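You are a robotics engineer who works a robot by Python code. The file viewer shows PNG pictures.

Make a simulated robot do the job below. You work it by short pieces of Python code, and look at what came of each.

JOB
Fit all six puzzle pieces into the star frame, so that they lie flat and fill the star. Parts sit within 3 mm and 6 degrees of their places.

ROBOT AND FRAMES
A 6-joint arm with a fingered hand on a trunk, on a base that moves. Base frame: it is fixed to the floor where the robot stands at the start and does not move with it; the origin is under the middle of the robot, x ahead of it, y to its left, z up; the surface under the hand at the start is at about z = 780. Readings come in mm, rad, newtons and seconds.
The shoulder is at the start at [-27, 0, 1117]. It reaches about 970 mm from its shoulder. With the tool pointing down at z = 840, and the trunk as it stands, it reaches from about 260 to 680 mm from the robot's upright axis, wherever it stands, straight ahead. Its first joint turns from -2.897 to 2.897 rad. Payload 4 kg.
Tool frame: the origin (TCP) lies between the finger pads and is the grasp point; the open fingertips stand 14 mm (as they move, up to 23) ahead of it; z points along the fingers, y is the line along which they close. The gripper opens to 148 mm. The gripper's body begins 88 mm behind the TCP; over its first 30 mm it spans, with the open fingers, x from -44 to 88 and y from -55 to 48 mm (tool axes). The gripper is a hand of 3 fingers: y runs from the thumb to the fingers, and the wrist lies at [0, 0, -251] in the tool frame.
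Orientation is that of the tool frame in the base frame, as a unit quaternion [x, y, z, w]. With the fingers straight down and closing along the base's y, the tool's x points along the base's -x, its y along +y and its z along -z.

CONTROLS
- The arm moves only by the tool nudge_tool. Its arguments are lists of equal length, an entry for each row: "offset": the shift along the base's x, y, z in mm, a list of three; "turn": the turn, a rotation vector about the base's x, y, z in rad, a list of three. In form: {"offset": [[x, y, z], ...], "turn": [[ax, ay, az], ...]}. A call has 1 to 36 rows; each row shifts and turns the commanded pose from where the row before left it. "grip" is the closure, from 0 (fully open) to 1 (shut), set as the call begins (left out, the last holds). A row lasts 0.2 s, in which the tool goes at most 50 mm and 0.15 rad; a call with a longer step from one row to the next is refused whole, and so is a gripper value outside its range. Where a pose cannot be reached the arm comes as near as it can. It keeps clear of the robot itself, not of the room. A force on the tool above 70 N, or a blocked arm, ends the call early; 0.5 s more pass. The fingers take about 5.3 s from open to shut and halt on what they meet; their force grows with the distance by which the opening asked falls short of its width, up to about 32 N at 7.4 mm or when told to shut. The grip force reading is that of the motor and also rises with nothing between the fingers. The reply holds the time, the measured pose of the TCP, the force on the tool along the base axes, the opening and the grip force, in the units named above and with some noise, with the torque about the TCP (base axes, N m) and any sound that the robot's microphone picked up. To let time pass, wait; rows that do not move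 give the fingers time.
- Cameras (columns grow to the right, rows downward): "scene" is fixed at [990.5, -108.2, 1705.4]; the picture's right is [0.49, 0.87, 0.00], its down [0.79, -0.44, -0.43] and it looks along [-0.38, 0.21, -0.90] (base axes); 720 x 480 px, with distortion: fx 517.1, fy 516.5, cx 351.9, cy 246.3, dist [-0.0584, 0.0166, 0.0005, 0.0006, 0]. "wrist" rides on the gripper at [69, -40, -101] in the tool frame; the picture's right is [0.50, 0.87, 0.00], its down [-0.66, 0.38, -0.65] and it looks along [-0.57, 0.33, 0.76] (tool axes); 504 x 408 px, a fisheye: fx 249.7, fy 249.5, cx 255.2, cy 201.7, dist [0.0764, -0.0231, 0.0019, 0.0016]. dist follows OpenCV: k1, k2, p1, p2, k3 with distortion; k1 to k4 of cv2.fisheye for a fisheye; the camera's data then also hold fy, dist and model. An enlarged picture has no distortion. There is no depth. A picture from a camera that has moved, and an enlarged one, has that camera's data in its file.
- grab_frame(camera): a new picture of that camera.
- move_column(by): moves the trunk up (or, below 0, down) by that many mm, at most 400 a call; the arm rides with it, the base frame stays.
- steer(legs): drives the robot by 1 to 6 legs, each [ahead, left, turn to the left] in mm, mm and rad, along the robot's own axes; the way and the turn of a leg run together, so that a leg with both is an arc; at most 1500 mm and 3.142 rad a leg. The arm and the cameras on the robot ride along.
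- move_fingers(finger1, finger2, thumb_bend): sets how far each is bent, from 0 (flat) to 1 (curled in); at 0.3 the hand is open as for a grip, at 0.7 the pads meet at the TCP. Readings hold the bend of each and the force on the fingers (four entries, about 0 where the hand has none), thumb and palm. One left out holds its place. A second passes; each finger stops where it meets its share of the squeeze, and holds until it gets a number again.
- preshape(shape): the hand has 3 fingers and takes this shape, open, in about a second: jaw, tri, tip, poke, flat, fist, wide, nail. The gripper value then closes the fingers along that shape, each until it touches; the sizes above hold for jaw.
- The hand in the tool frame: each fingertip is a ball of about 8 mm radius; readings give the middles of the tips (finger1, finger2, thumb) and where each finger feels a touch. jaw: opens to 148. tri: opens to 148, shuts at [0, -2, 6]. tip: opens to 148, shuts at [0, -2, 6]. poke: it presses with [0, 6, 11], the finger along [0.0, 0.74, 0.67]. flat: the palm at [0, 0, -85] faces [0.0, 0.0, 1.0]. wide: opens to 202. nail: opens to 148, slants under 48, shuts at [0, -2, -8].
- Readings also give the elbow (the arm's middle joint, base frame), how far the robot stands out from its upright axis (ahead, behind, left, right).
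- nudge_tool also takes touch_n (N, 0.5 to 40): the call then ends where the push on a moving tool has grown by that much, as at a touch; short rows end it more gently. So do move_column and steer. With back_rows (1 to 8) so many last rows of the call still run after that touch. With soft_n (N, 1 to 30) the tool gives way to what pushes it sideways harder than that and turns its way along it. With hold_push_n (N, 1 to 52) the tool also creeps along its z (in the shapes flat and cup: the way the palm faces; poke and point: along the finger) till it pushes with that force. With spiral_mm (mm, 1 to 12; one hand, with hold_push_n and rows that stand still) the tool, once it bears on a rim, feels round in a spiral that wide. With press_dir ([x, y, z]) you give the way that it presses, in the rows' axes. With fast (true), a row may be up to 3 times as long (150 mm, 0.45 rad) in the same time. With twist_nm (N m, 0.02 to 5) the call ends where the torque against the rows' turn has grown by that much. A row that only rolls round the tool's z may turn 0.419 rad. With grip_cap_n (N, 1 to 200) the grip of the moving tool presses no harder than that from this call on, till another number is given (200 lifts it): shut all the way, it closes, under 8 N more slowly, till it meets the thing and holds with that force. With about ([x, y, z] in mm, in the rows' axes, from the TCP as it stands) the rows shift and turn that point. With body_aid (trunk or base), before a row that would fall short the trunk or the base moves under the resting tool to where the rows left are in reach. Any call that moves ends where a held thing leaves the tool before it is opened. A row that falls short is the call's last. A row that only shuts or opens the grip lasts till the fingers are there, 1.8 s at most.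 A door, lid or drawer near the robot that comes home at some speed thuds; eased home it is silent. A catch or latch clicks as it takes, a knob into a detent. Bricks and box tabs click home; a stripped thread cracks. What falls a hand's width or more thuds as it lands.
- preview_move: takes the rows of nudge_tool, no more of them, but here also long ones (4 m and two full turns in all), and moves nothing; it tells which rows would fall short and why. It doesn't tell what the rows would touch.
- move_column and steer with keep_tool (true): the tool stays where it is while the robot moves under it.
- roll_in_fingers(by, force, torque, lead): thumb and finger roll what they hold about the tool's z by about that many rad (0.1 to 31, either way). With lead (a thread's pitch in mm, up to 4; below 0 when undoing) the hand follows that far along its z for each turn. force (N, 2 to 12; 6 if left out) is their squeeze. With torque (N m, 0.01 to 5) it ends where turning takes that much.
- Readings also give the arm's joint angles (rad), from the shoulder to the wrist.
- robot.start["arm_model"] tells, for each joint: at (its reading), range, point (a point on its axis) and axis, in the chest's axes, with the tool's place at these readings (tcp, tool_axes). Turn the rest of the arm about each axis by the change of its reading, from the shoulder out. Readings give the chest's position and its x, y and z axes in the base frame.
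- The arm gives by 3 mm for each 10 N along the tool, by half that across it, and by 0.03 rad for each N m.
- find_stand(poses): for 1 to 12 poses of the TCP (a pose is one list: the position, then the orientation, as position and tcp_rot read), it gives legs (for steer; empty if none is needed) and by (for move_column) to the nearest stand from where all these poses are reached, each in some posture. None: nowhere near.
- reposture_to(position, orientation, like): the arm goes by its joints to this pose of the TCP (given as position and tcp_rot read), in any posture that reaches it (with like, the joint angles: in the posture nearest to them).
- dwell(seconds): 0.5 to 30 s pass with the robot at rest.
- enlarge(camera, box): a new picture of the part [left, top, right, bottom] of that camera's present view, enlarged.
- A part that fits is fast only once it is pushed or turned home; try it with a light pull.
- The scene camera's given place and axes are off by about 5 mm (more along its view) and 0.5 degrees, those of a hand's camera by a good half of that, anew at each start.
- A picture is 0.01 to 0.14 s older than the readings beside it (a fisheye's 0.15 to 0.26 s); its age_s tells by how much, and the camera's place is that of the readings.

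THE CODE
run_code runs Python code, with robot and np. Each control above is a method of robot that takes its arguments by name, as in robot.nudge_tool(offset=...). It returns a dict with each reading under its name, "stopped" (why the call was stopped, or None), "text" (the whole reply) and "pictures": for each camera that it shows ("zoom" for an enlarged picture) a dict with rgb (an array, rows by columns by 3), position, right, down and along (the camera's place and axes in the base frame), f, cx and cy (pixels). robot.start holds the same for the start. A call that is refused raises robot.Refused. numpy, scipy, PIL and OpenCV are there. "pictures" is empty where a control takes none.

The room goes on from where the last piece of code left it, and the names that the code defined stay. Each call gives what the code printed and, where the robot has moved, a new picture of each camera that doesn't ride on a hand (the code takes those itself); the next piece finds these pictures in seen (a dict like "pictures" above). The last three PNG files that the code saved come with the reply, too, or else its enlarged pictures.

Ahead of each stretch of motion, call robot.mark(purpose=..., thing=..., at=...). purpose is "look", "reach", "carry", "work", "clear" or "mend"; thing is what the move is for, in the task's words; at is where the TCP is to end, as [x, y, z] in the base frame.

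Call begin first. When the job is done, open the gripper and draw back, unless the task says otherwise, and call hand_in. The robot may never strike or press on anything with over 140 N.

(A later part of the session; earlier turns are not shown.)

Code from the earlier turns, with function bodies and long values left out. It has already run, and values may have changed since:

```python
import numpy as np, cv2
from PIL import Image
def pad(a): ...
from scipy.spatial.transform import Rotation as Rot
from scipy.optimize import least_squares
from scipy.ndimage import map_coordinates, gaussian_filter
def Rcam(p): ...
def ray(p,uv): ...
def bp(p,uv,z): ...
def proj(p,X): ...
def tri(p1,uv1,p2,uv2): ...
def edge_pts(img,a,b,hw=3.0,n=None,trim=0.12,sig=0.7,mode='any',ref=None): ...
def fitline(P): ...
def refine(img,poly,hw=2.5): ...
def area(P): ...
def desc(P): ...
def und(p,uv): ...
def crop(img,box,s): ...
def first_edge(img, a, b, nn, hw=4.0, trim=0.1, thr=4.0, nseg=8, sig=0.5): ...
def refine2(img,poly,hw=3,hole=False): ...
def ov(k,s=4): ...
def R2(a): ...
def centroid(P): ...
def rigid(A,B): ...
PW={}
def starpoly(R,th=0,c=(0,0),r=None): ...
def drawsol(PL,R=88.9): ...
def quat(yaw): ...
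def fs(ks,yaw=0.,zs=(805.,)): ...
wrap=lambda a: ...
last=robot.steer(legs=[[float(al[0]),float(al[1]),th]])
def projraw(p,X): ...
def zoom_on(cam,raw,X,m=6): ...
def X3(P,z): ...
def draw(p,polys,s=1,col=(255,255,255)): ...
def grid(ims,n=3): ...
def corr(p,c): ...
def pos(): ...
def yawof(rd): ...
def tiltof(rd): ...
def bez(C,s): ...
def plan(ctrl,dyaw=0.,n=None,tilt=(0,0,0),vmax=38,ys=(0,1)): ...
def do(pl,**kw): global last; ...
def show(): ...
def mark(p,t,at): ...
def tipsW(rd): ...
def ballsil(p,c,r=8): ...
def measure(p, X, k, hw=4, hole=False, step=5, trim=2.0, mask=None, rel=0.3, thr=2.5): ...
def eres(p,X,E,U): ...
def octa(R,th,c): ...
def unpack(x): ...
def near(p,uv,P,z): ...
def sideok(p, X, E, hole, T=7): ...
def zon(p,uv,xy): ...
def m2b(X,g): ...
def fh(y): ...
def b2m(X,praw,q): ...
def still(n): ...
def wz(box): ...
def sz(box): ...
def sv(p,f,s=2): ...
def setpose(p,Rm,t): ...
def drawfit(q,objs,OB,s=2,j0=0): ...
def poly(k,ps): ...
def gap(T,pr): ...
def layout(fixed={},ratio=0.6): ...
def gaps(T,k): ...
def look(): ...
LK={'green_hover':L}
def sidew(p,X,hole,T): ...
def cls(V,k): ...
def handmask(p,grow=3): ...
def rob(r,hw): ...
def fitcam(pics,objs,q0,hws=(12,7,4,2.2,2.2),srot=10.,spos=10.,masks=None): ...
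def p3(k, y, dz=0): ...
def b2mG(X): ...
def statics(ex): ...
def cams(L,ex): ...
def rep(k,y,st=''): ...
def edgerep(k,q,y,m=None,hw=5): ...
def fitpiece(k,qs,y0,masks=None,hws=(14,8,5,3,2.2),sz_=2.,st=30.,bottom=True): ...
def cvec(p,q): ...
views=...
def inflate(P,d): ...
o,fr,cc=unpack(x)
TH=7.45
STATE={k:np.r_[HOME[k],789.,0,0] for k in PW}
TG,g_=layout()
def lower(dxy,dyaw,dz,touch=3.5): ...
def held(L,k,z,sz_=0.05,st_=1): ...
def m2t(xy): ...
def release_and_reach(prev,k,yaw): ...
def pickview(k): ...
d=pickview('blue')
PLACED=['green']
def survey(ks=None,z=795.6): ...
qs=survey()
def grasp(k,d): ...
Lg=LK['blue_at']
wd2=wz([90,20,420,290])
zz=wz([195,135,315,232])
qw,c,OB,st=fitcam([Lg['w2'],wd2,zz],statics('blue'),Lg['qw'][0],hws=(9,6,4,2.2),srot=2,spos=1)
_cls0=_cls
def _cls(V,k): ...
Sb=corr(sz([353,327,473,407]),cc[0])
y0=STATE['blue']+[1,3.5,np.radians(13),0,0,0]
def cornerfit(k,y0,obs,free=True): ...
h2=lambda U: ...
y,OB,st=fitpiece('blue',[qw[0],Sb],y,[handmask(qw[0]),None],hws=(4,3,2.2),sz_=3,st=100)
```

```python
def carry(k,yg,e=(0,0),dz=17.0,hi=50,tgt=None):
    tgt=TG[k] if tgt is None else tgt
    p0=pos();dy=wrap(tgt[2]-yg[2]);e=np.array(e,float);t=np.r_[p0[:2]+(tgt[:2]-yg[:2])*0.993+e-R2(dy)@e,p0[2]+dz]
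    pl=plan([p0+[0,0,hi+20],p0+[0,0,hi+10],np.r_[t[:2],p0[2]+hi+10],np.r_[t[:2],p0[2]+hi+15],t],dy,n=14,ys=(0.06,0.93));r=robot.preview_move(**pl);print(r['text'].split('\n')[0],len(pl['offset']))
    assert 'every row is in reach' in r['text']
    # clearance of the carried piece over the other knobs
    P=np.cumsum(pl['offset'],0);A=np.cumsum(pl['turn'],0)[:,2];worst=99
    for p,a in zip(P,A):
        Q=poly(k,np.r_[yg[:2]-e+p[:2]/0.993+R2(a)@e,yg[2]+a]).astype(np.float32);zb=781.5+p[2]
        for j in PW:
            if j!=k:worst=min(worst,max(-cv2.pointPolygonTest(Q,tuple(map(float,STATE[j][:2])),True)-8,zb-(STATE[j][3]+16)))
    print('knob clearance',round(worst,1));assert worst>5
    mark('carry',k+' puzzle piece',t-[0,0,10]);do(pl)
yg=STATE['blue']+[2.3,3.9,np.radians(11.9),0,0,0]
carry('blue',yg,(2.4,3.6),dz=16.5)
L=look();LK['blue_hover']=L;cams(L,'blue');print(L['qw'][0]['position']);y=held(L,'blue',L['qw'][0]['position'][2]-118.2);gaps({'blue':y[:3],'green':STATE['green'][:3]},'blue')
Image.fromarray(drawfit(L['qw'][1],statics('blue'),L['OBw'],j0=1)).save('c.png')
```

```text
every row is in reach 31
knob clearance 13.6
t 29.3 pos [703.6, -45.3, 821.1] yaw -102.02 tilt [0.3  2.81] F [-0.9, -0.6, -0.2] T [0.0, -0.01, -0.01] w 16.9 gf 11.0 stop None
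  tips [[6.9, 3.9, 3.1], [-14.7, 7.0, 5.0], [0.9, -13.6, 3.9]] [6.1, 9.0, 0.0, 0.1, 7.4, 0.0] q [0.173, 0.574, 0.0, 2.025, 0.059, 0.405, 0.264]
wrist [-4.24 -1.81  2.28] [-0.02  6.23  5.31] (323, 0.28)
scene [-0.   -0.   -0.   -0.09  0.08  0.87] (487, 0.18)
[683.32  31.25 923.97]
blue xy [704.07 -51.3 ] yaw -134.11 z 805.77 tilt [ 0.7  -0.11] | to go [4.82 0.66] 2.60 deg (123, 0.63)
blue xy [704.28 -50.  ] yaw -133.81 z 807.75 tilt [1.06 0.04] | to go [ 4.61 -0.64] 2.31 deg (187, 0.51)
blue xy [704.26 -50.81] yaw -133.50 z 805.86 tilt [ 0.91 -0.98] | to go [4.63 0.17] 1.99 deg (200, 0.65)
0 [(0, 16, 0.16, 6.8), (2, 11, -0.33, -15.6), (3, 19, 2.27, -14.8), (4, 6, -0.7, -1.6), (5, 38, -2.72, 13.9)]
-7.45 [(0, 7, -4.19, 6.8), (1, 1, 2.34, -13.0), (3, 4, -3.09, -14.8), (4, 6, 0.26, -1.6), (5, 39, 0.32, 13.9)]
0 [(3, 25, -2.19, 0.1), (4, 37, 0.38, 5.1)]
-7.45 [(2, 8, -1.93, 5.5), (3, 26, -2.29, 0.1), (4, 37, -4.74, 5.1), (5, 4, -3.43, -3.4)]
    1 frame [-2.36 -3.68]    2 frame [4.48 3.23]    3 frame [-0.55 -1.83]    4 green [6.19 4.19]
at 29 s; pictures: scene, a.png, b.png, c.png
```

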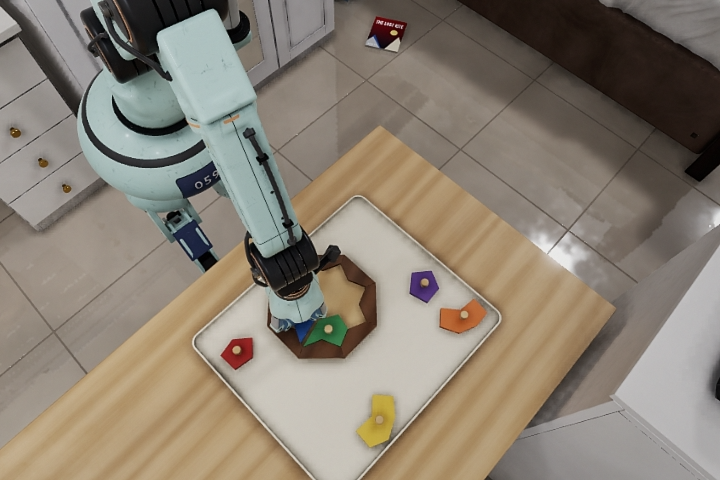

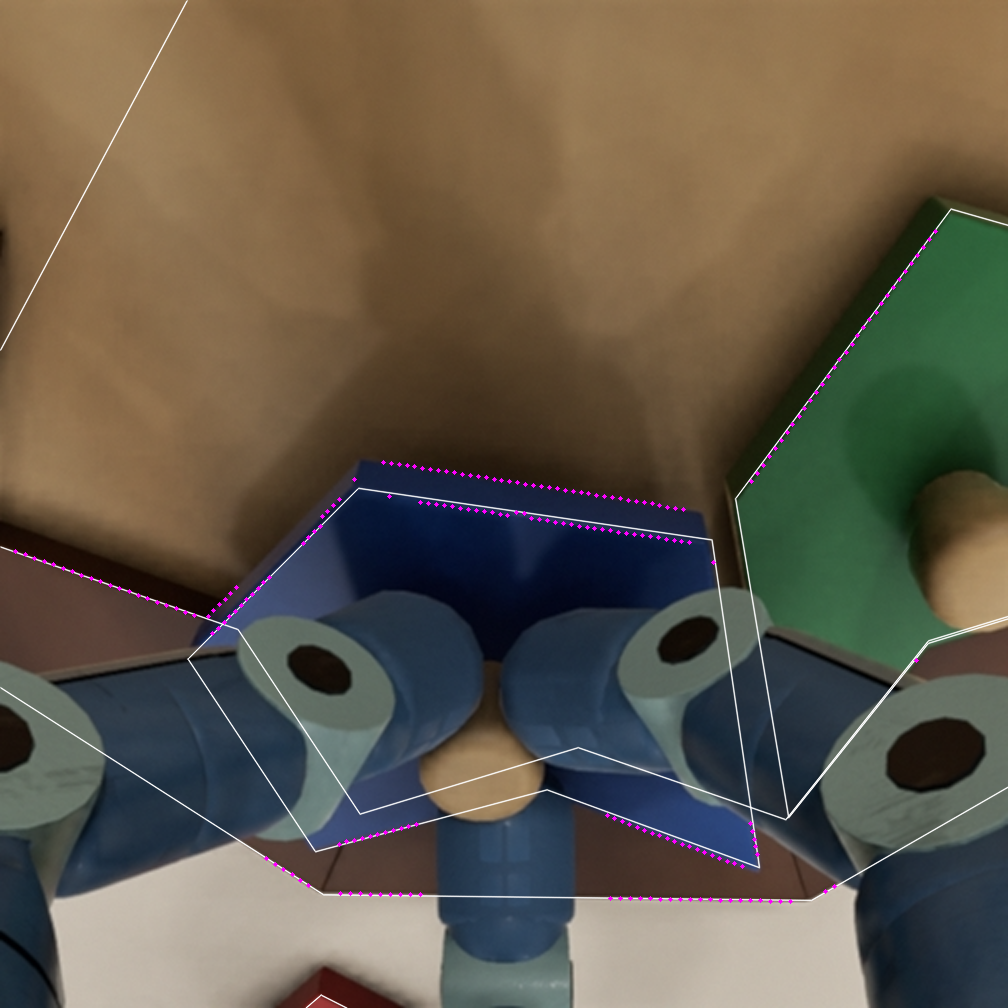

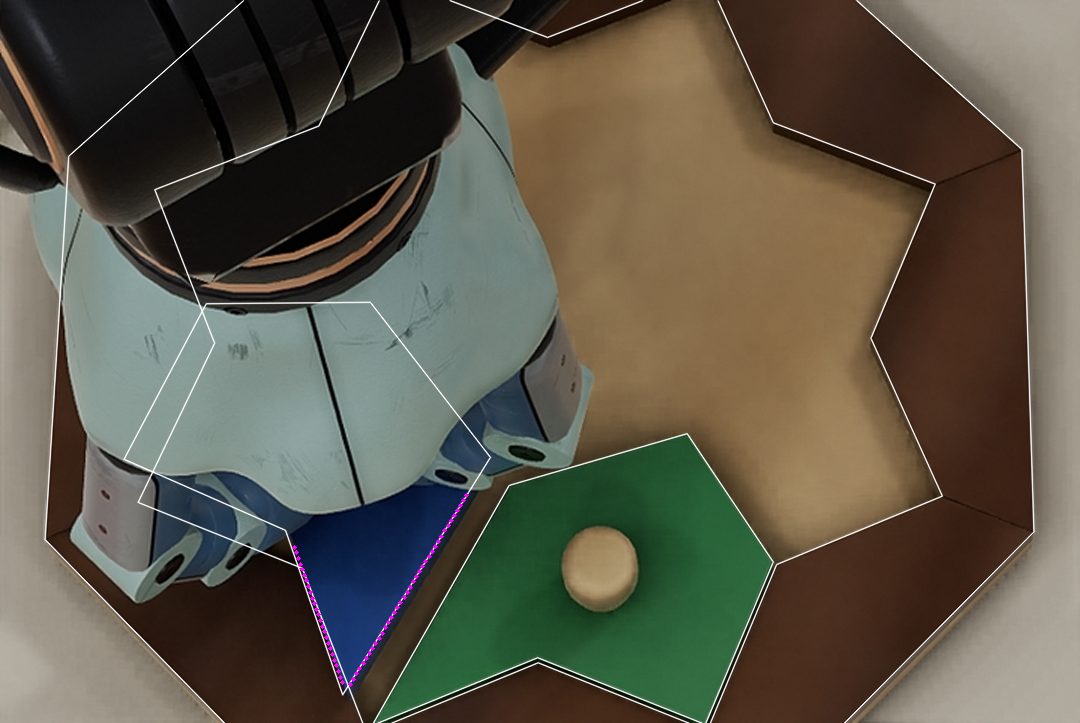

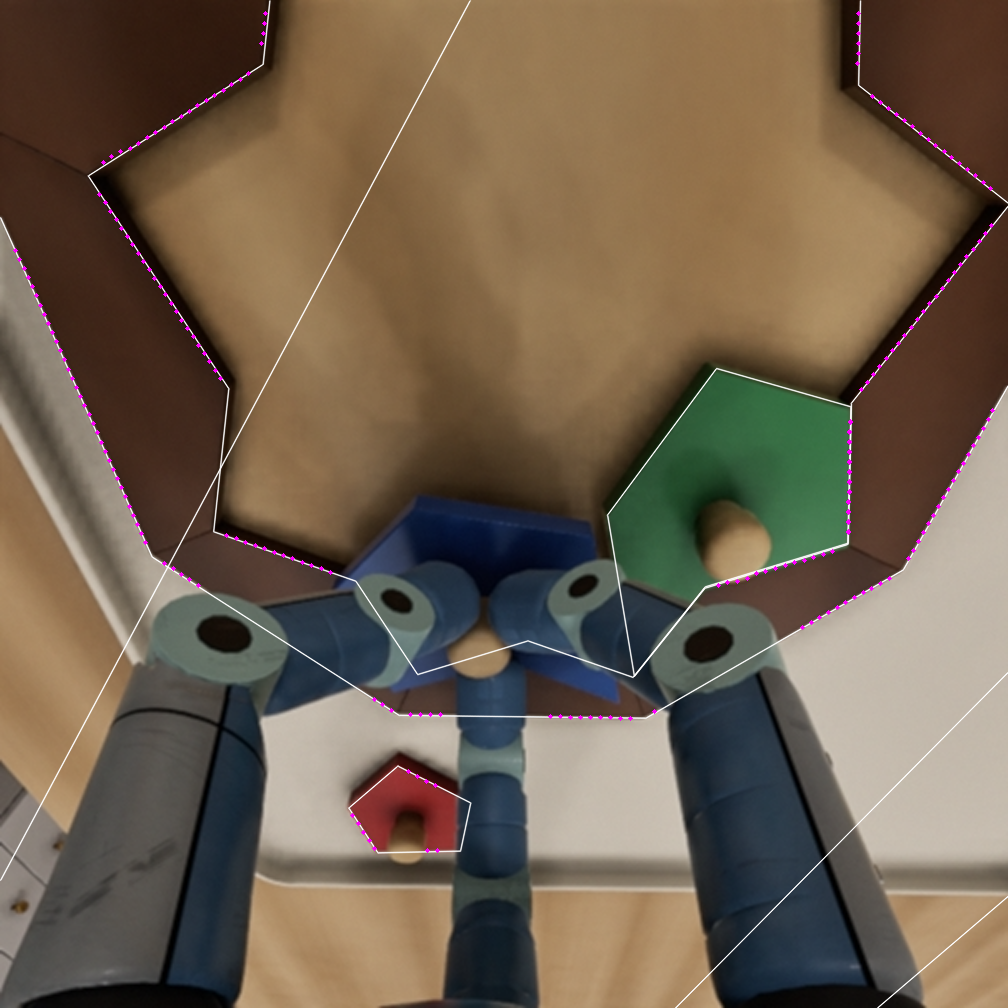

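```python
def wq(box,L):return setpose(wz(box),Rcam(L['qw'][0]),L['qw'][0]['position'])
zz=wq([185,135,312,238],L)
sv(zz,'a',3)
ss=sz([262,290,382,370]);ss=setpose(ss,Rcam(L['qs'][0]),L['qs'][0]['position'])
Image.fromarray(crop(ss['rgb'],(150,150,400,360),5)).save('b.png')
```

```text
at 29 s; pictures: a.png, b.png
```

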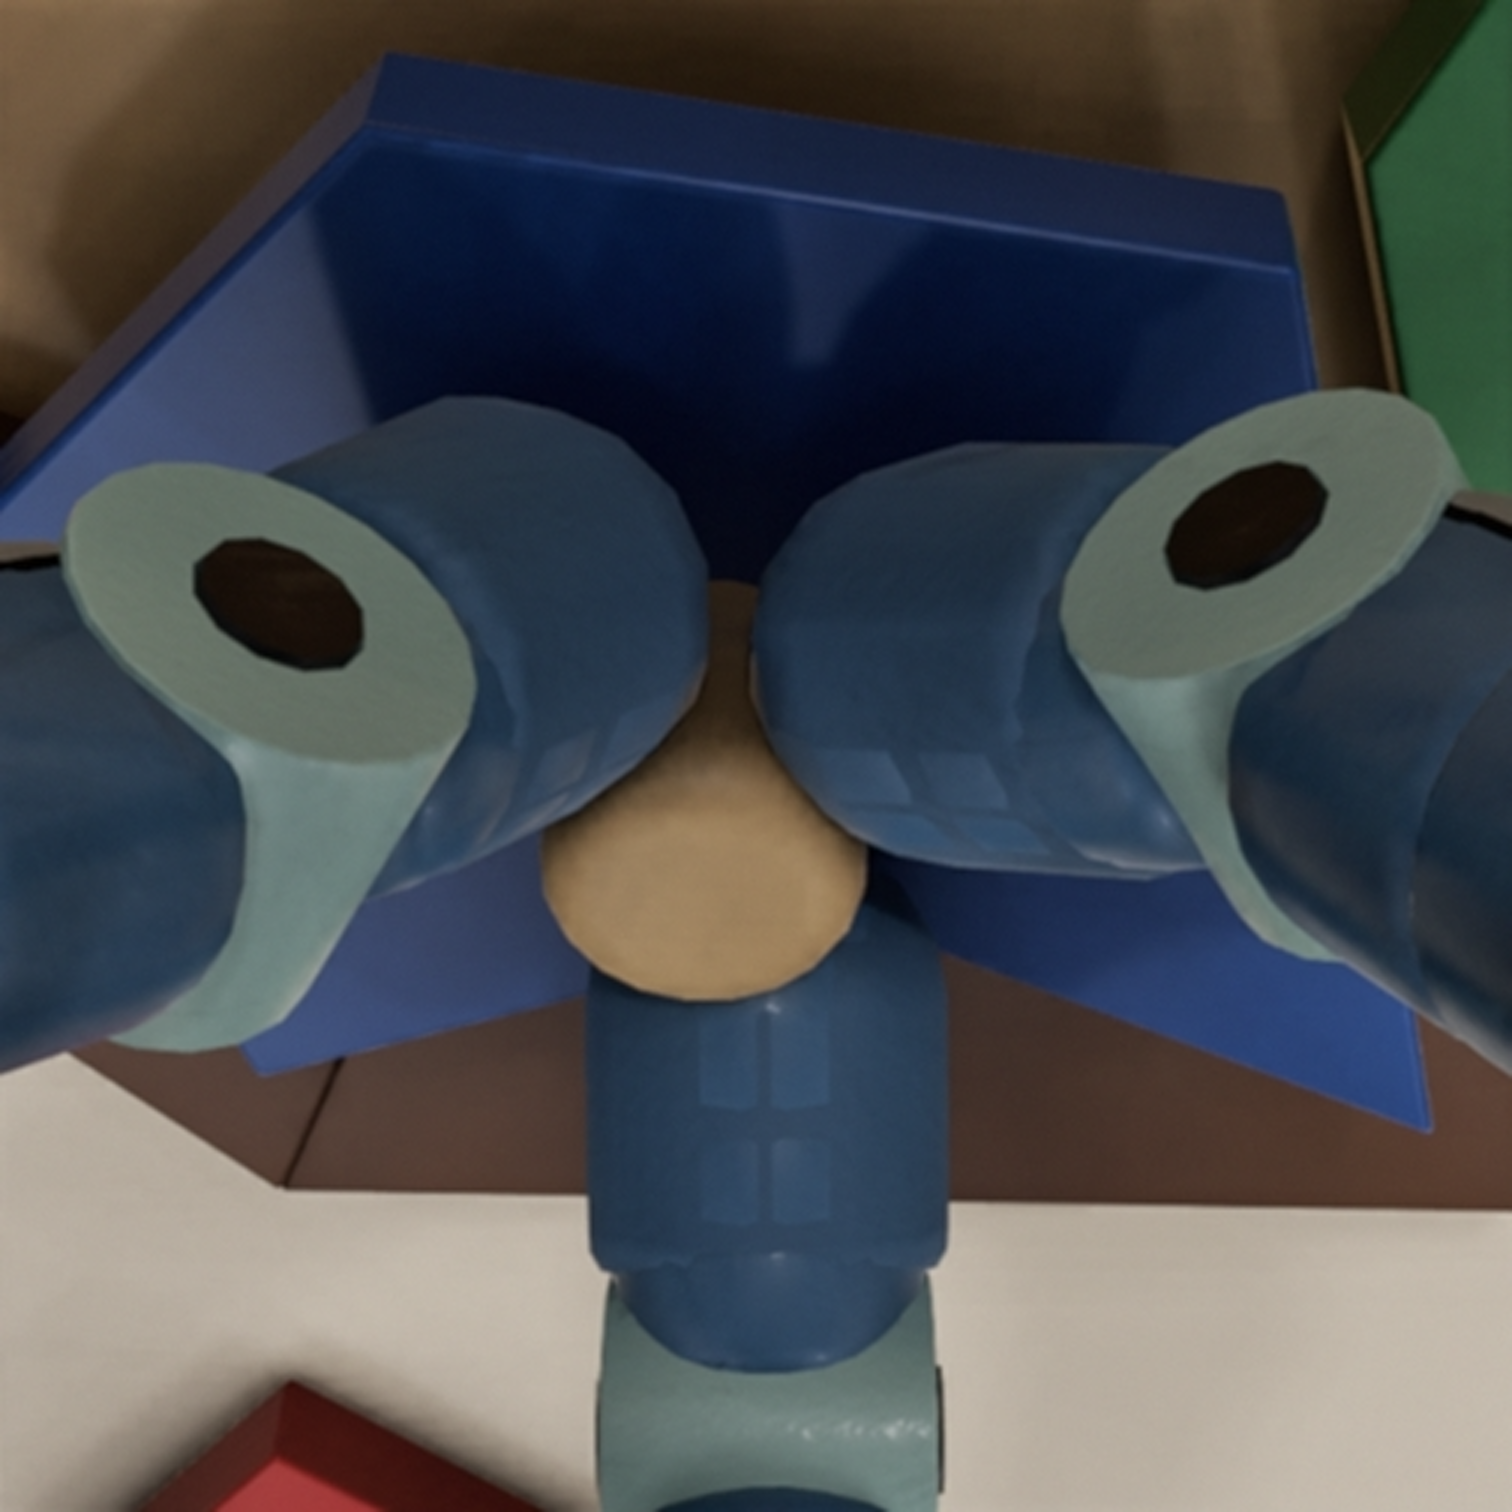

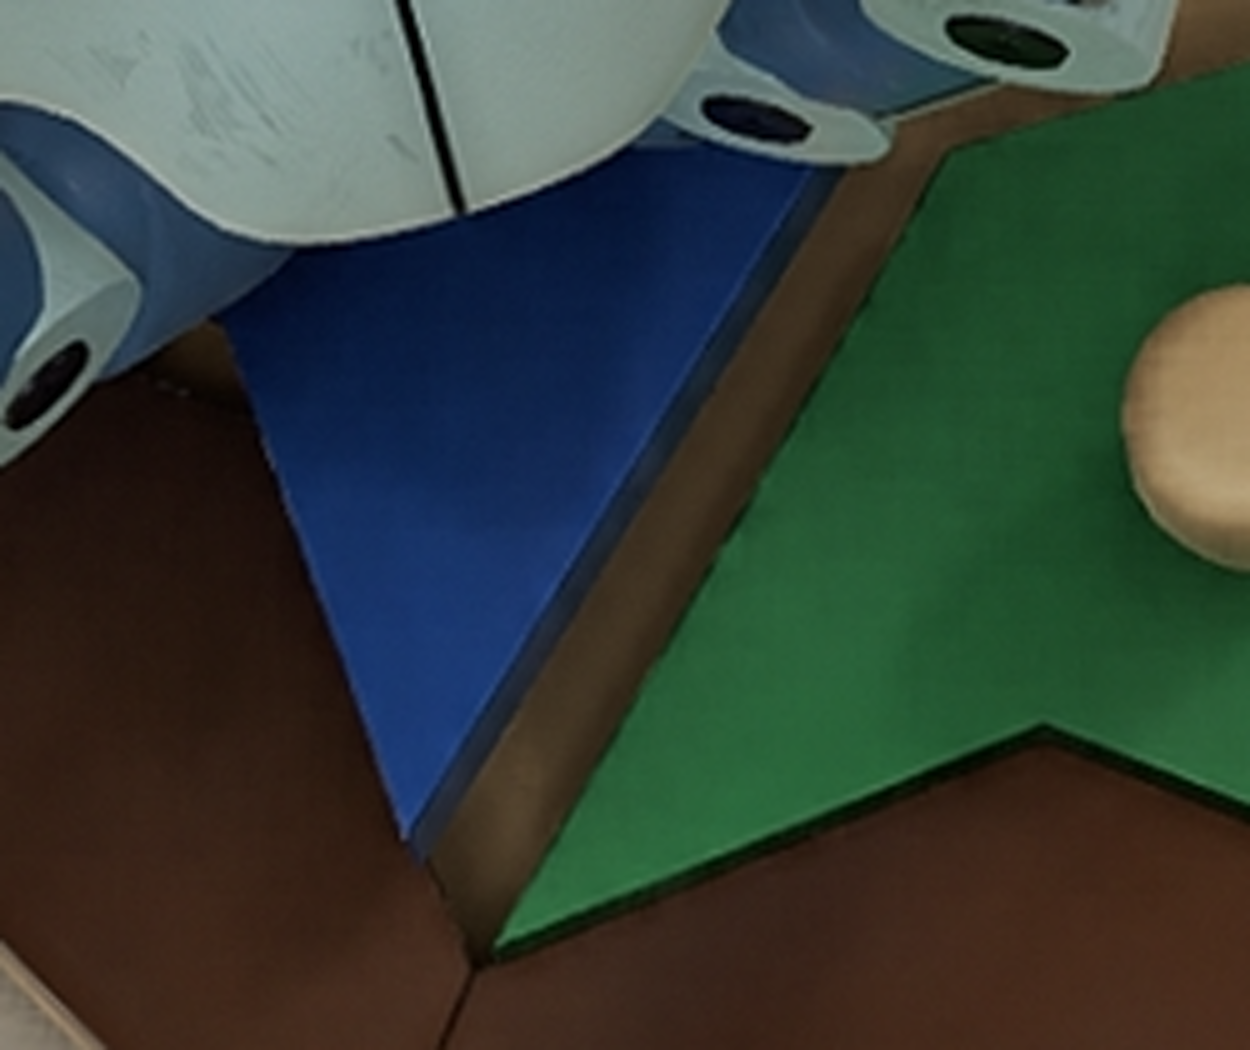

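```python
def hsvof(V):return cv2.cvtColor((np.clip(V,0,255)/255).astype(np.float32).reshape(1,-1,3),cv2.COLOR_RGB2HSV)[0].T
def member(V,k):
    h,s,v=hsvof(V);lo,hi,sm={'red':(-25,8,.4),'orange':(10,27,.55),'yellow':(40,60,.5),'green':(65,170,.2),'blue':(200,250,.2),'purple':(245,320,.2)}[k]
    return (((h-lo)%360<hi-lo)&(s>sm)).reshape(V.shape[:-1])
def sil(p,k,y,hw,mask=None,step=4,trim=1.8):
    img=p['rgb'].astype(np.float32);H,Wd=img.shape[:2];Xt=p3(k,y);Xb=p3(k,y,-TH);wd=sidew(p,Xt,False,TH);N=len(Xt);out=[];off=np.arange(-hw-3,hw+3.01,.25)
    for i in range(N):
        if -0.0<wd[i]<2.5:continue
        dz=-TH if wd[i]>0 else 0;X=Xb if dz else Xt;A,Bq=X[i],X[(i+1)%N];T=(Bq-A)/np.linalg.norm(Bq-A)
        a,b,o_=proj(p,[A+trim*T,Bq-trim*T,A+trim*T+np.array([T[1],-T[0],0])*.1]);Ln=np.linalg.norm(b-a);t=(b-a)/Ln;nn=np.array([t[1],-t[0]]);nn*=np.sign(nn@(o_-a))
        C=a+np.arange(step/2,Ln,step)[:,None]*t;m=hw+5;C=C[(C[:,0]>m)&(C[:,0]<Wd-m)&(C[:,1]>m)&(C[:,1]<H-m)]
        if mask is not None and len(C):C=C[mask[C[:,1].astype(int),C[:,0].astype(int)]==0]
        if not len(C):continue
        P=C[:,None,None]+np.arange(-2,3)[None,:,None,None]*t+off[None,None,:,None]*nn
        V=np.stack([map_coordinates(img[...,c],[P[...,1],P[...,0]],order=1,mode='nearest') for c in range(3)],-1).mean(1)
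        M=member(V,k);Gd=np.linalg.norm(np.gradient(gaussian_filter(V,(0,2,0),mode='nearest'),axis=1),axis=2);U=[]
        for c,mm,g in zip(C,M,Gd):
            j=np.argmax(np.cumsum(np.where(mm,1,-1)))
            if j<7 or j>len(off)-9 or mm[j-6:j].mean()<.8 or mm[j+1:j+8].mean()>.2:continue
            j=j-6+np.argmax(g[j-6:j+7]);den=g[j-1]-2*g[j]+g[j+1];d=np.clip(0.5*(g[j-1]-g[j+1])/den,-1,1) if den<0 else 0;U.append(c+(off[j]+d*.25)*nn)
        if len(U)>=2:out.append((i,dz,np.array(U)))
    return out
def fitsil(k,qs,y0,masks,hws=(12,7,4,3),sz_=2.,st=30.,verbose=False):
    y0=np.array(y0,float);y=y0.copy()
    for hw in hws:
        OB=[(j,*e) for j,q in enumerate(qs) for e in sil(q,k,y,hw,masks[j])];fz=1 if hw<9 else .02
        def rs(y):return [eres(qs[j],p3(k,y,dz),np.full(len(U),i),U) for j,i,dz,U in OB]
        def f(y):return np.r_[np.concatenate([rob(r,hw*2)*min(1,np.sqrt(8/len(r))) for r in rs(y)]),(y-y0)/[20,20,1,sz_*fz,st*fz,st*fz]]
        s=least_squares(f,y,x_scale=[1,1,.02,1,20,20]);y=s.x
    if verbose:print('   ',[(j,i,'b' if dz else 't',len(U),round(float(np.median(r)),1)) for (j,i,dz,U),r in zip(OB,rs(y))])
    return y,[(j,None,None,U) for j,i,dz,U in OB],np.sqrt(np.diag(np.linalg.inv(s.jac.T@s.jac)))*[1,1,57.3,1,1,1]
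def held(L,k,y0,box=(180,115,325,238),sbox=(262,290,382,370),hws=(12,7,4,3)):
    zz=wq(list(box),L);ss=setpose(sz(list(sbox)),Rcam(L['qs'][0]),L['qs'][0]['position']);L['zz']=zz;L['ss']=ss;mk=[handmask(zz),None];R_=[]
    for kw in (dict(sz_=.3,st=3),dict(sz_=3,st=60)):
        y,OB,sd=fitsil(k,[zz,ss],y0,mk,verbose=True,hws=hws,**kw);rep(k,y,sd);R_.append(y);y0=np.r_[y[:3],y0[3:]]
    ob=[(p3(k,y),0,0),(p3(k,y,-TH),0,0)]
    Image.fromarray(drawfit(zz,ob,OB)).save('a.png');Image.fromarray(drawfit(ss,ob[:1],OB,j0=1,s=1.5)).save('b.png');return R_
R_=held(L,'blue',np.r_[y[:3],806.3,0,0])
HV=[(views[i][0],corr(views[i][0],cc[i])) for i in (1,2,3,4)]+[(LK[n]['w'],LK[n]['qw'][0]) for n in ('green_hover','green_down','blue_pick','blue_hover')]
s=least_squares(fh,np.zeros(11));print(s.x);print(s.fun[:-6].reshape(-1,6)*[.7,.7,.7,1.5,1.5,1.5]);G=s.x[:5];CW=s.x[5:]
```

```text
[(0, 0, 'b', 16, -5.0), (0, 2, 't', 18, -0.4), (0, 3, 't', 30, 0.4), (0, 4, 't', 8, -0.4), (0, 5, 'b', 59, -0.3), (1, 2, 'b', 4, -0.8), (1, 3, 't', 26, -1.7), (1, 4, 'b', 40, 0.8), (1, 5, 't', 3, 0.8)]
blue xy [704.54 -50.16] yaw -134.55 z 806.83 tilt [ 2.86 -1.86] | to go [ 4.34 -0.48] 3.04 deg [0.1  0.1  0.16 0.15 2.53 2.69]
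    [(0, 0, 'b', 36, -0.4), (0, 2, 't', 18, -0.1), (0, 3, 't', 31, 0.5), (0, 4, 't', 12, -0.1), (0, 5, 'b', 57, 0.5), (1, 2, 'b', 2, -1.9), (1, 4, 'b', 39, -0.2)]
blue xy [705.07 -52.5 ] yaw -133.17 z 802.47 tilt [-44.8  -57.33] | to go [3.81 1.86] 1.67 deg [0.07 0.11 0.15 0.24 6.55 5.66]
[-0.34  0.03  0.97  1.27 -7.92  2.87 -0.15  0.24 -1.04 -2.81  4.42]
[[ 0.23 -0.26 -1.   -0.64 -0.38  1.24]
 [-2.    0.7   0.04 -4.3  -2.36  1.21]
 [-0.12  2.23 -1.83  0.95 -0.65 -0.86]
 [-0.24 -1.12  0.85 -0.27 -3.61 -1.27]
 [ 1.58 -0.25  0.59  1.78  3.09 -0.81]
 [ 0.74 -0.46 -1.53 -2.06 -0.93 -0.4 ]
 [-0.14  0.09  2.24 -3.46 -2.46  0.32]
 [-0.05 -0.94  0.65  1.54 -6.91  0.1 ]]
at 29 s; pictures: a.png, b.png
```

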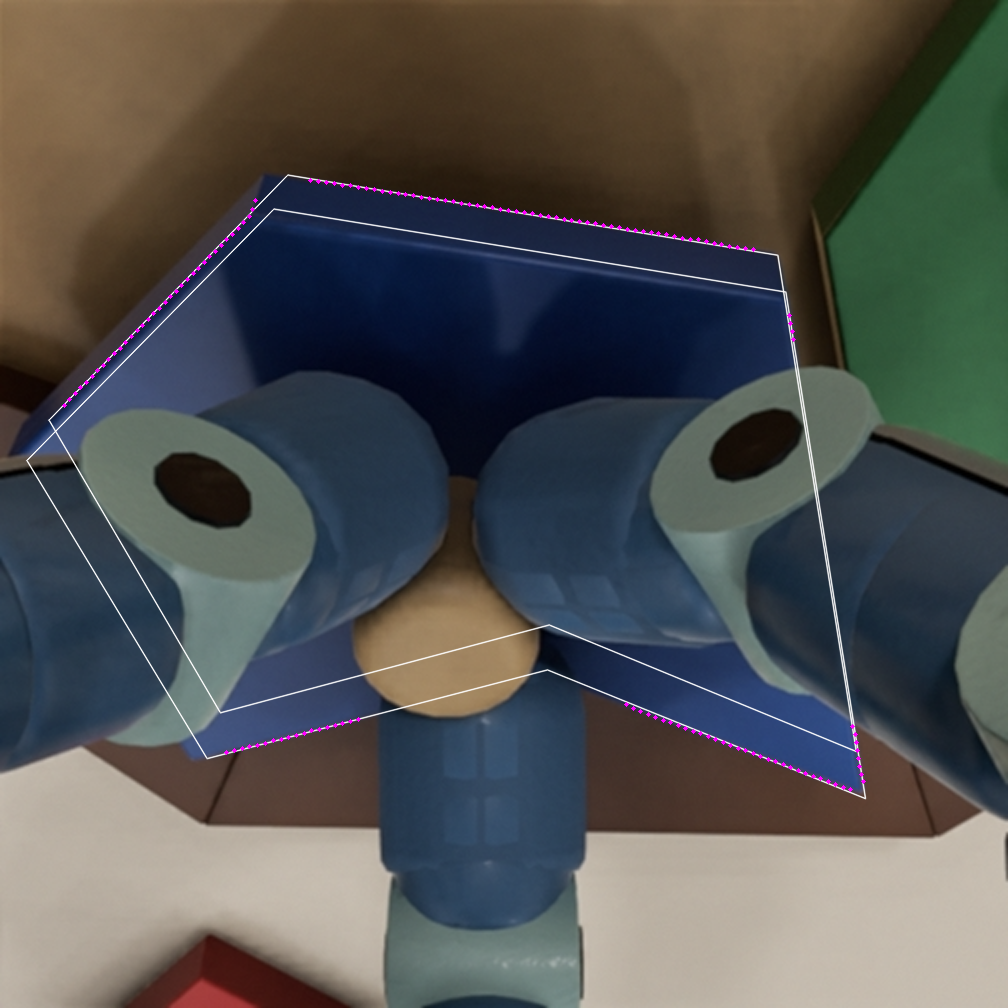

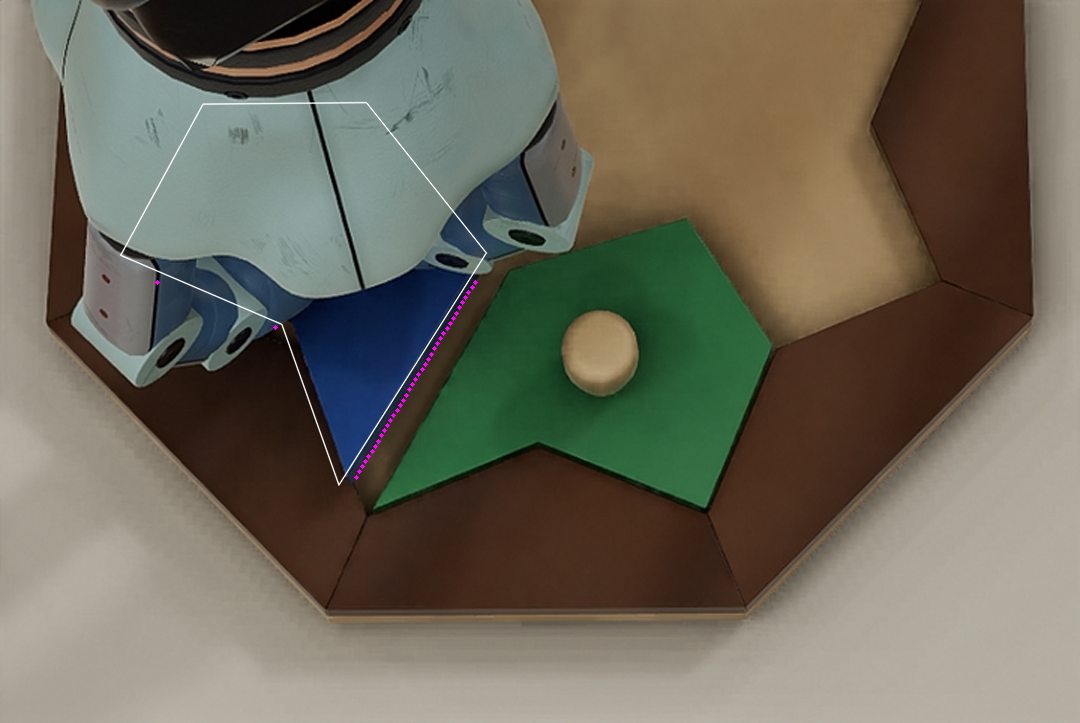

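```python
def hs(U,s,o=(0,0)):return (np.array(U,float)+.5)/s-.5+o
def cornerfit(k,y0,obs,free=True):
    ids=[[np.linalg.norm(proj(q,p3(k,y0,dz))-u,axis=1).argmin() for u in U] for q,U,dz in obs]
    def f(y):return np.r_[np.concatenate([(proj(q,p3(k,y,dz)[i])-U).ravel() for (q,U,dz),i in zip(obs,ids)]),(y-y0)[3:]/([5,200,200] if free else [5,.1,.1])]
    s=least_squares(f,y0,x_scale=[1,1,.02,1,20,20]);return s.x,s.fun[:-3]
obs_=[(zz,hs([(386,51),(1284,191)],3),-TH),(zz,hs([(366,124),(1297,263),(1433,1135),(262,1078)],3),0),(ss,hs([(404,840),(224,320)],5,(150,150)),0),(ss,hs([(418,867)],5,(150,150)),-TH)]
for fr_ in (False,True):
    y,r_=cornerfit('blue',R_[0],obs_,fr_);rep('blue',y,r_)
ym=y
y,OB,sd=fitsil('blue',[zz,ss],ym,[handmask(zz),None],hws=(3,2.5),sz_=3,st=60,verbose=True);rep('blue',y,sd)
print(p3('blue',ym,-TH))
Image.fromarray(draw(zz,[p3('blue',ym),p3('blue',ym,-TH)],2)).save('a.png')
```

```text
blue xy [703.98 -50.64] yaw -133.26 z 806.39 tilt [ 2.86 -1.87] | to go [4.9 0. ] 1.75 deg [ 1.24  1.56 -0.44 -1.89  1.39  1.47  1.87 -0.59 -0.17 -3.99  0.62  1.83 -1.51 -0.83 -4.04 -6.19 -2.12  0.14]
blue xy [703.96 -50.86] yaw -132.89 z 805.97 tilt [  5.91 -27.39] | to go [4.93 0.22] 1.38 deg [ 1.67  0.98 -0.74 -1.04  0.43  0.42  0.19  0.07  1.18 -1.21  2.34 -0.48 -1.32 -1.4  -4.31 -5.67 -1.58  0.09]
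    [(0, 2, 't', 21, 0.0), (0, 3, 't', 35, 0.1), (0, 4, 't', 13, -0.3), (0, 5, 'b', 69, 0.1), (1, 2, 'b', 2, -0.3), (1, 4, 'b', 39, 2.1), (1, 5, 't', 2, 1.5)]
blue xy [703.9  -50.72] yaw -133.08 z 806.15 tilt [  1.07 -35.27] | to go [4.98 0.08] 1.57 deg [0.12 0.15 0.14 0.31 5.25 4.99]
[[681.34 -27.59 798.03]
 [665.52 -57.3  797.42]
 [687.53 -86.17 797.85]
 [716.48 -64.01 798.78]
 [752.08 -68.78 799.73]
 [722.59 -20.97 799.2 ]]
at 29 s; pictures: a.png
```

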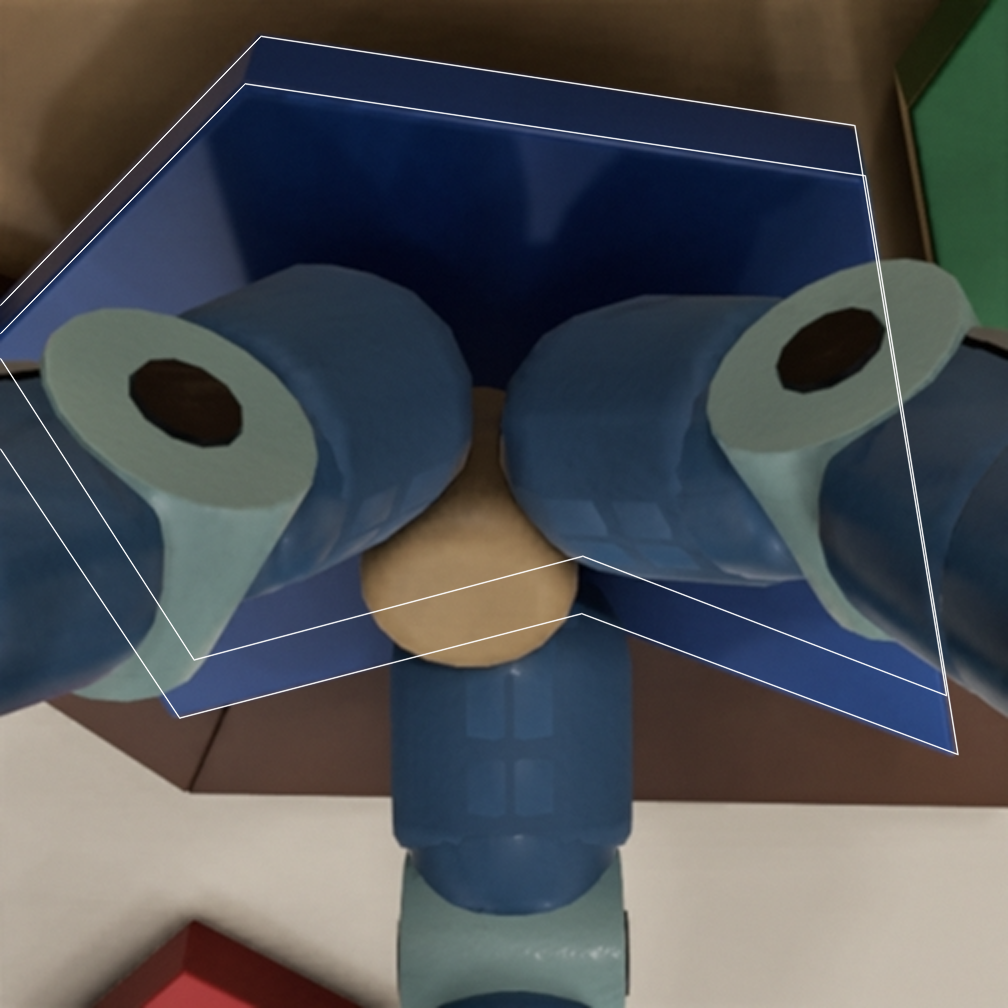

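```python
def adjust(d,rv,about=None,n=3):
    fz={2:[.5,.5],3:[.3,.45,.25]}[n];kw={} if about is None else dict(about=[float(a) for a in about])
    return do(dict(offset=[(np.array(d)*a).tolist() for a in fz],turn=[(np.array(rv)*a).tolist() for a in fz]),**kw)
def follow(y,La,Lb):
    # pose of a piece that rode with the hand from look La to look Lb
    a,b=La['qw'][0],Lb['qw'][0];D=Rot.from_matrix(Rcam(b)@Rcam(a).T);c=D.apply(np.array([y[0],y[1],y[3]])-a['position'])+b['position'];rv=D.as_rotvec()
    return np.r_[c[:2],y[2]+rv[2],c[2],y[4:]+rv[:2]*1000]
yb=np.array([703.92,-50.76,np.radians(-133.0),806.1,2,-31])
adjust([4.75,0.4,-1.0],[0,0.02,np.radians(1.5)],[-1,-5.4,-17])
Lh=L;L=look();LK['blue_hover2']=L;cams(L,'blue');yf=follow(yb,Lh,L);rep('blue',yf)
R_=held(L,'blue',yf,hws=(4,3));gaps({'blue':R_[1][:3],'green':STATE['green'][:3]},'blue')
```

```text
t 30.1 pos [708.1, -46.8, 821.3] yaw -100.55 tilt [ 0.28 18.44] F [0.8, 0.6, -1.0] T [0.0, 0.0, 0.0] w 16.9 gf 11.4 stop None
  tips [[6.9, 3.9, 3.1], [-14.7, 7.0, 5.0], [0.9, -13.6, 3.9]] [6.1, 8.9, 0.0, 0.0, 7.5, 0.1] q [0.176, 0.588, 0.0, 1.991, 0.063, 0.443, 0.23]
wrist [-0.89 -0.93 -2.92] [-4.92 -0.37 12.22] (327, 0.33)
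scene [-0.   -0.   -0.   -0.08  0.07  0.77] (472, 0.17)
blue xy [707.45 -51.44] yaw -131.88 z 803.36 tilt [  1.52 -13.71] | to go [1.44 0.8 ] 0.37 deg 
    [(0, 0, 'b', 2, -2.4), (0, 2, 't', 18, 0.0), (0, 3, 't', 30, -0.1), (0, 4, 't', 11, -0.1), (0, 5, 'b', 59, -0.0), (1, 2, 'b', 2, -2.3), (1, 4, 'b', 37, -0.4)]
blue xy [707.27 -51.29] yaw -132.12 z 803.63 tilt [  1.97 -12.38] | to go [1.61 0.65] 0.62 deg [0.1  0.1  0.13 0.18 2.57 2.61]
    [(0, 0, 'b', 2, -1.8), (0, 2, 't', 18, -0.1), (0, 3, 't', 30, 0.0), (0, 4, 't', 11, -0.0), (0, 5, 'b', 60, 0.1), (1, 2, 'b', 4, -1.2), (1, 4, 'b', 38, 0.1)]
blue xy [707.03 -50.85] yaw -132.19 z 804.59 tilt [14.28 -2.72] | to go [1.85 0.21] 0.68 deg [0.09 0.12 0.15 0.24 5.   5.04]
    1 frame [-0.66 -1.15]    2 frame [1.91 1.5 ]    3 frame [ 0.02 -0.44]    4 green [2.95 2.24]
at 30 s; pictures: scene, a.png, b.png
```

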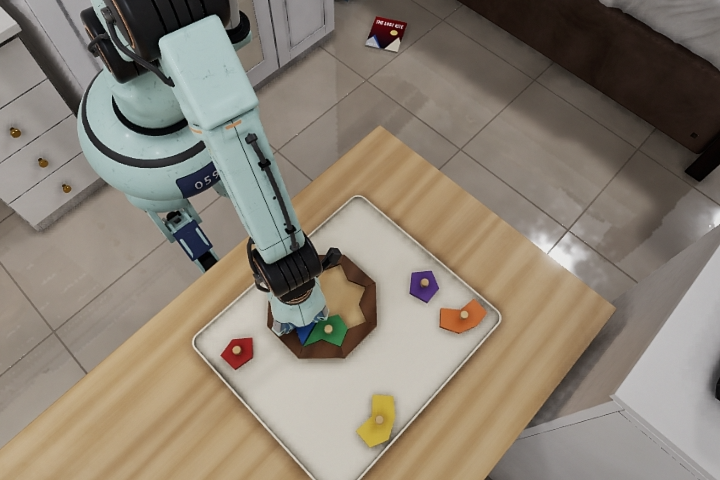

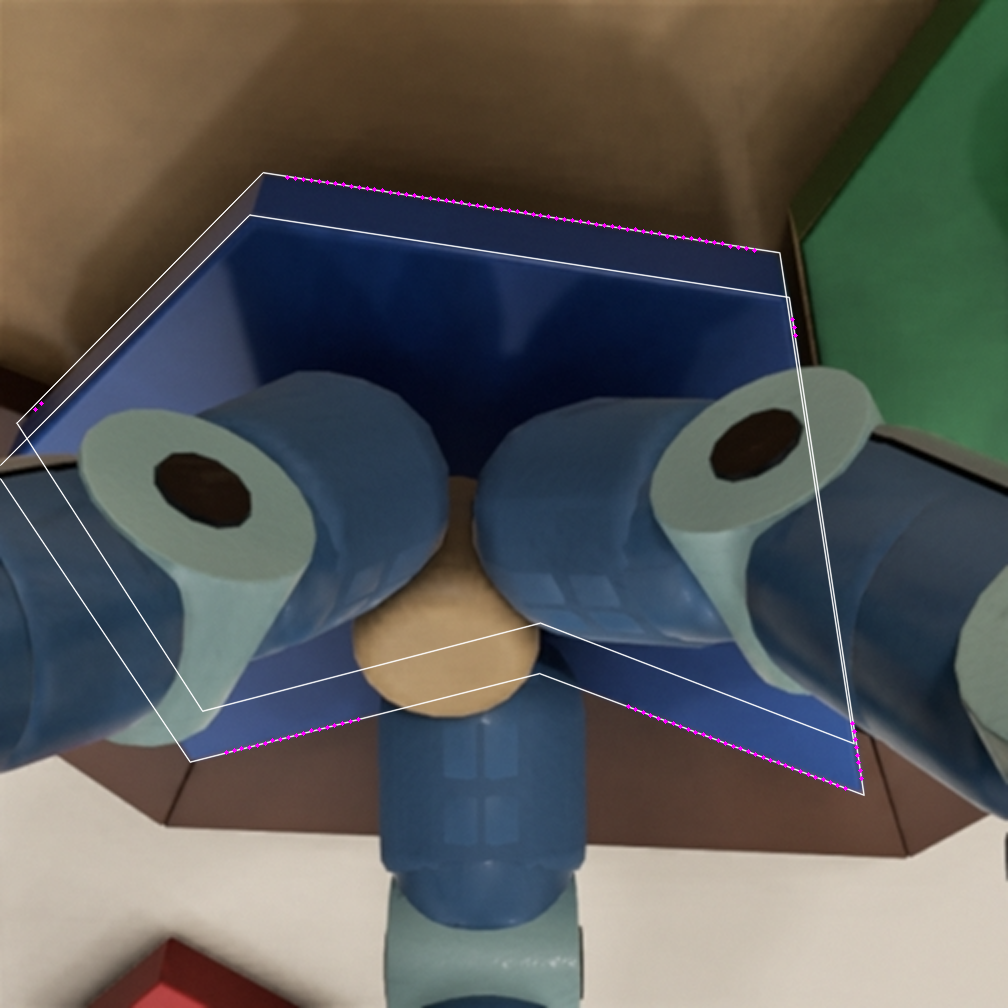

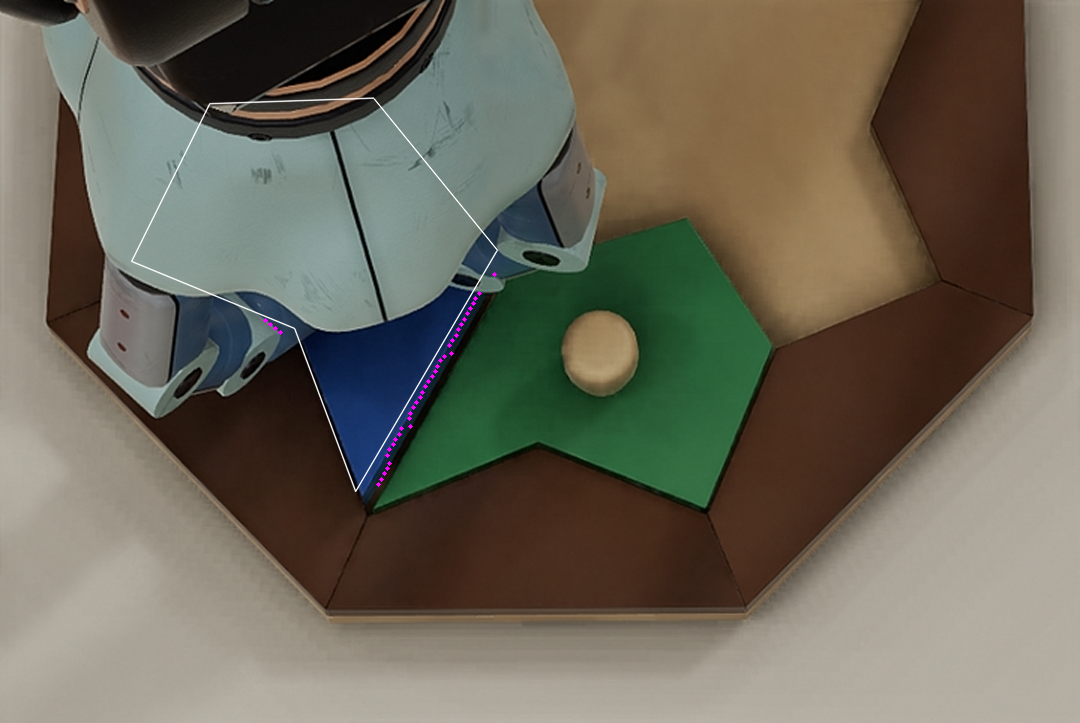

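```python
def camrep(L):
    for j,X,E,U in L['OBw']:
        r=eres(L['qw'][j],X,E,U);print(j,len(X),[(int(i),int((E==i).sum()),round(float(np.median(r[E==i])),1)) for i in np.unique(E)])
camrep(Lh);print();camrep(L)
Image.fromarray(drawfit(L['qw'][1],statics('blue')[:4],L['OBw'],j0=1,s=2.5)).save('a.png')
Image.fromarray(crop(draw(L['ss'],[p3('blue',R_[0]),o['in'],p3('green',STATE['green'])],5),(750,750,2000,1800),1)).save('b.png')
print(L['w']['age_s'],L['s']['age_s'])
```

```text
0 16 [(10, 20, -0.0), (14, 1, 1.4)]
0 8 [(5, 6, 0.2), (6, 28, 0.2), (7, 2, -0.4)]
0 6 [(3, 32, -0.6)]
1 16 [(0, 12, -0.2), (1, 22, -0.3), (2, 16, 0.3), (3, 6, -0.7), (6, 4, 1.7), (7, 18, 0.1), (8, 23, 0.5), (10, 12, -0.3), (15, 12, 1.6)]
1 8 [(0, 18, -0.4), (4, 33, -0.2), (5, 8, -0.6), (6, 13, -0.1), (7, 12, -0.1)]
1 5 [(0, 2, -0.5), (2, 4, -0.2), (4, 5, 0.3)]
1 6 [(0, 2, 1.2), (1, 12, 0.0)]

0 16 [(10, 19, 0.1)]
0 8 [(5, 5, 0.2), (6, 29, 0.2), (7, 4, -0.3)]
0 6 [(3, 33, -0.5)]
1 16 [(0, 13, -0.3), (1, 22, -0.4), (2, 16, 0.4), (3, 5, -0.8), (6, 1, 1.5), (7, 16, 1.4), (8, 24, 0.5), (10, 14, -0.2), (15, 13, 1.6)]
1 8 [(0, 18, -0.4), (4, 29, -0.3), (5, 9, -0.6), (6, 14, -0.1), (7, 13, -0.1)]
1 5 [(0, 3, -0.4), (2, 6, -0.2), (4, 5, 0.4)]
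1 6 [(0, 3, 1.2), (1, 13, -0.0)]
0.205 0.087
at 30 s; pictures: a.png, b.png
```

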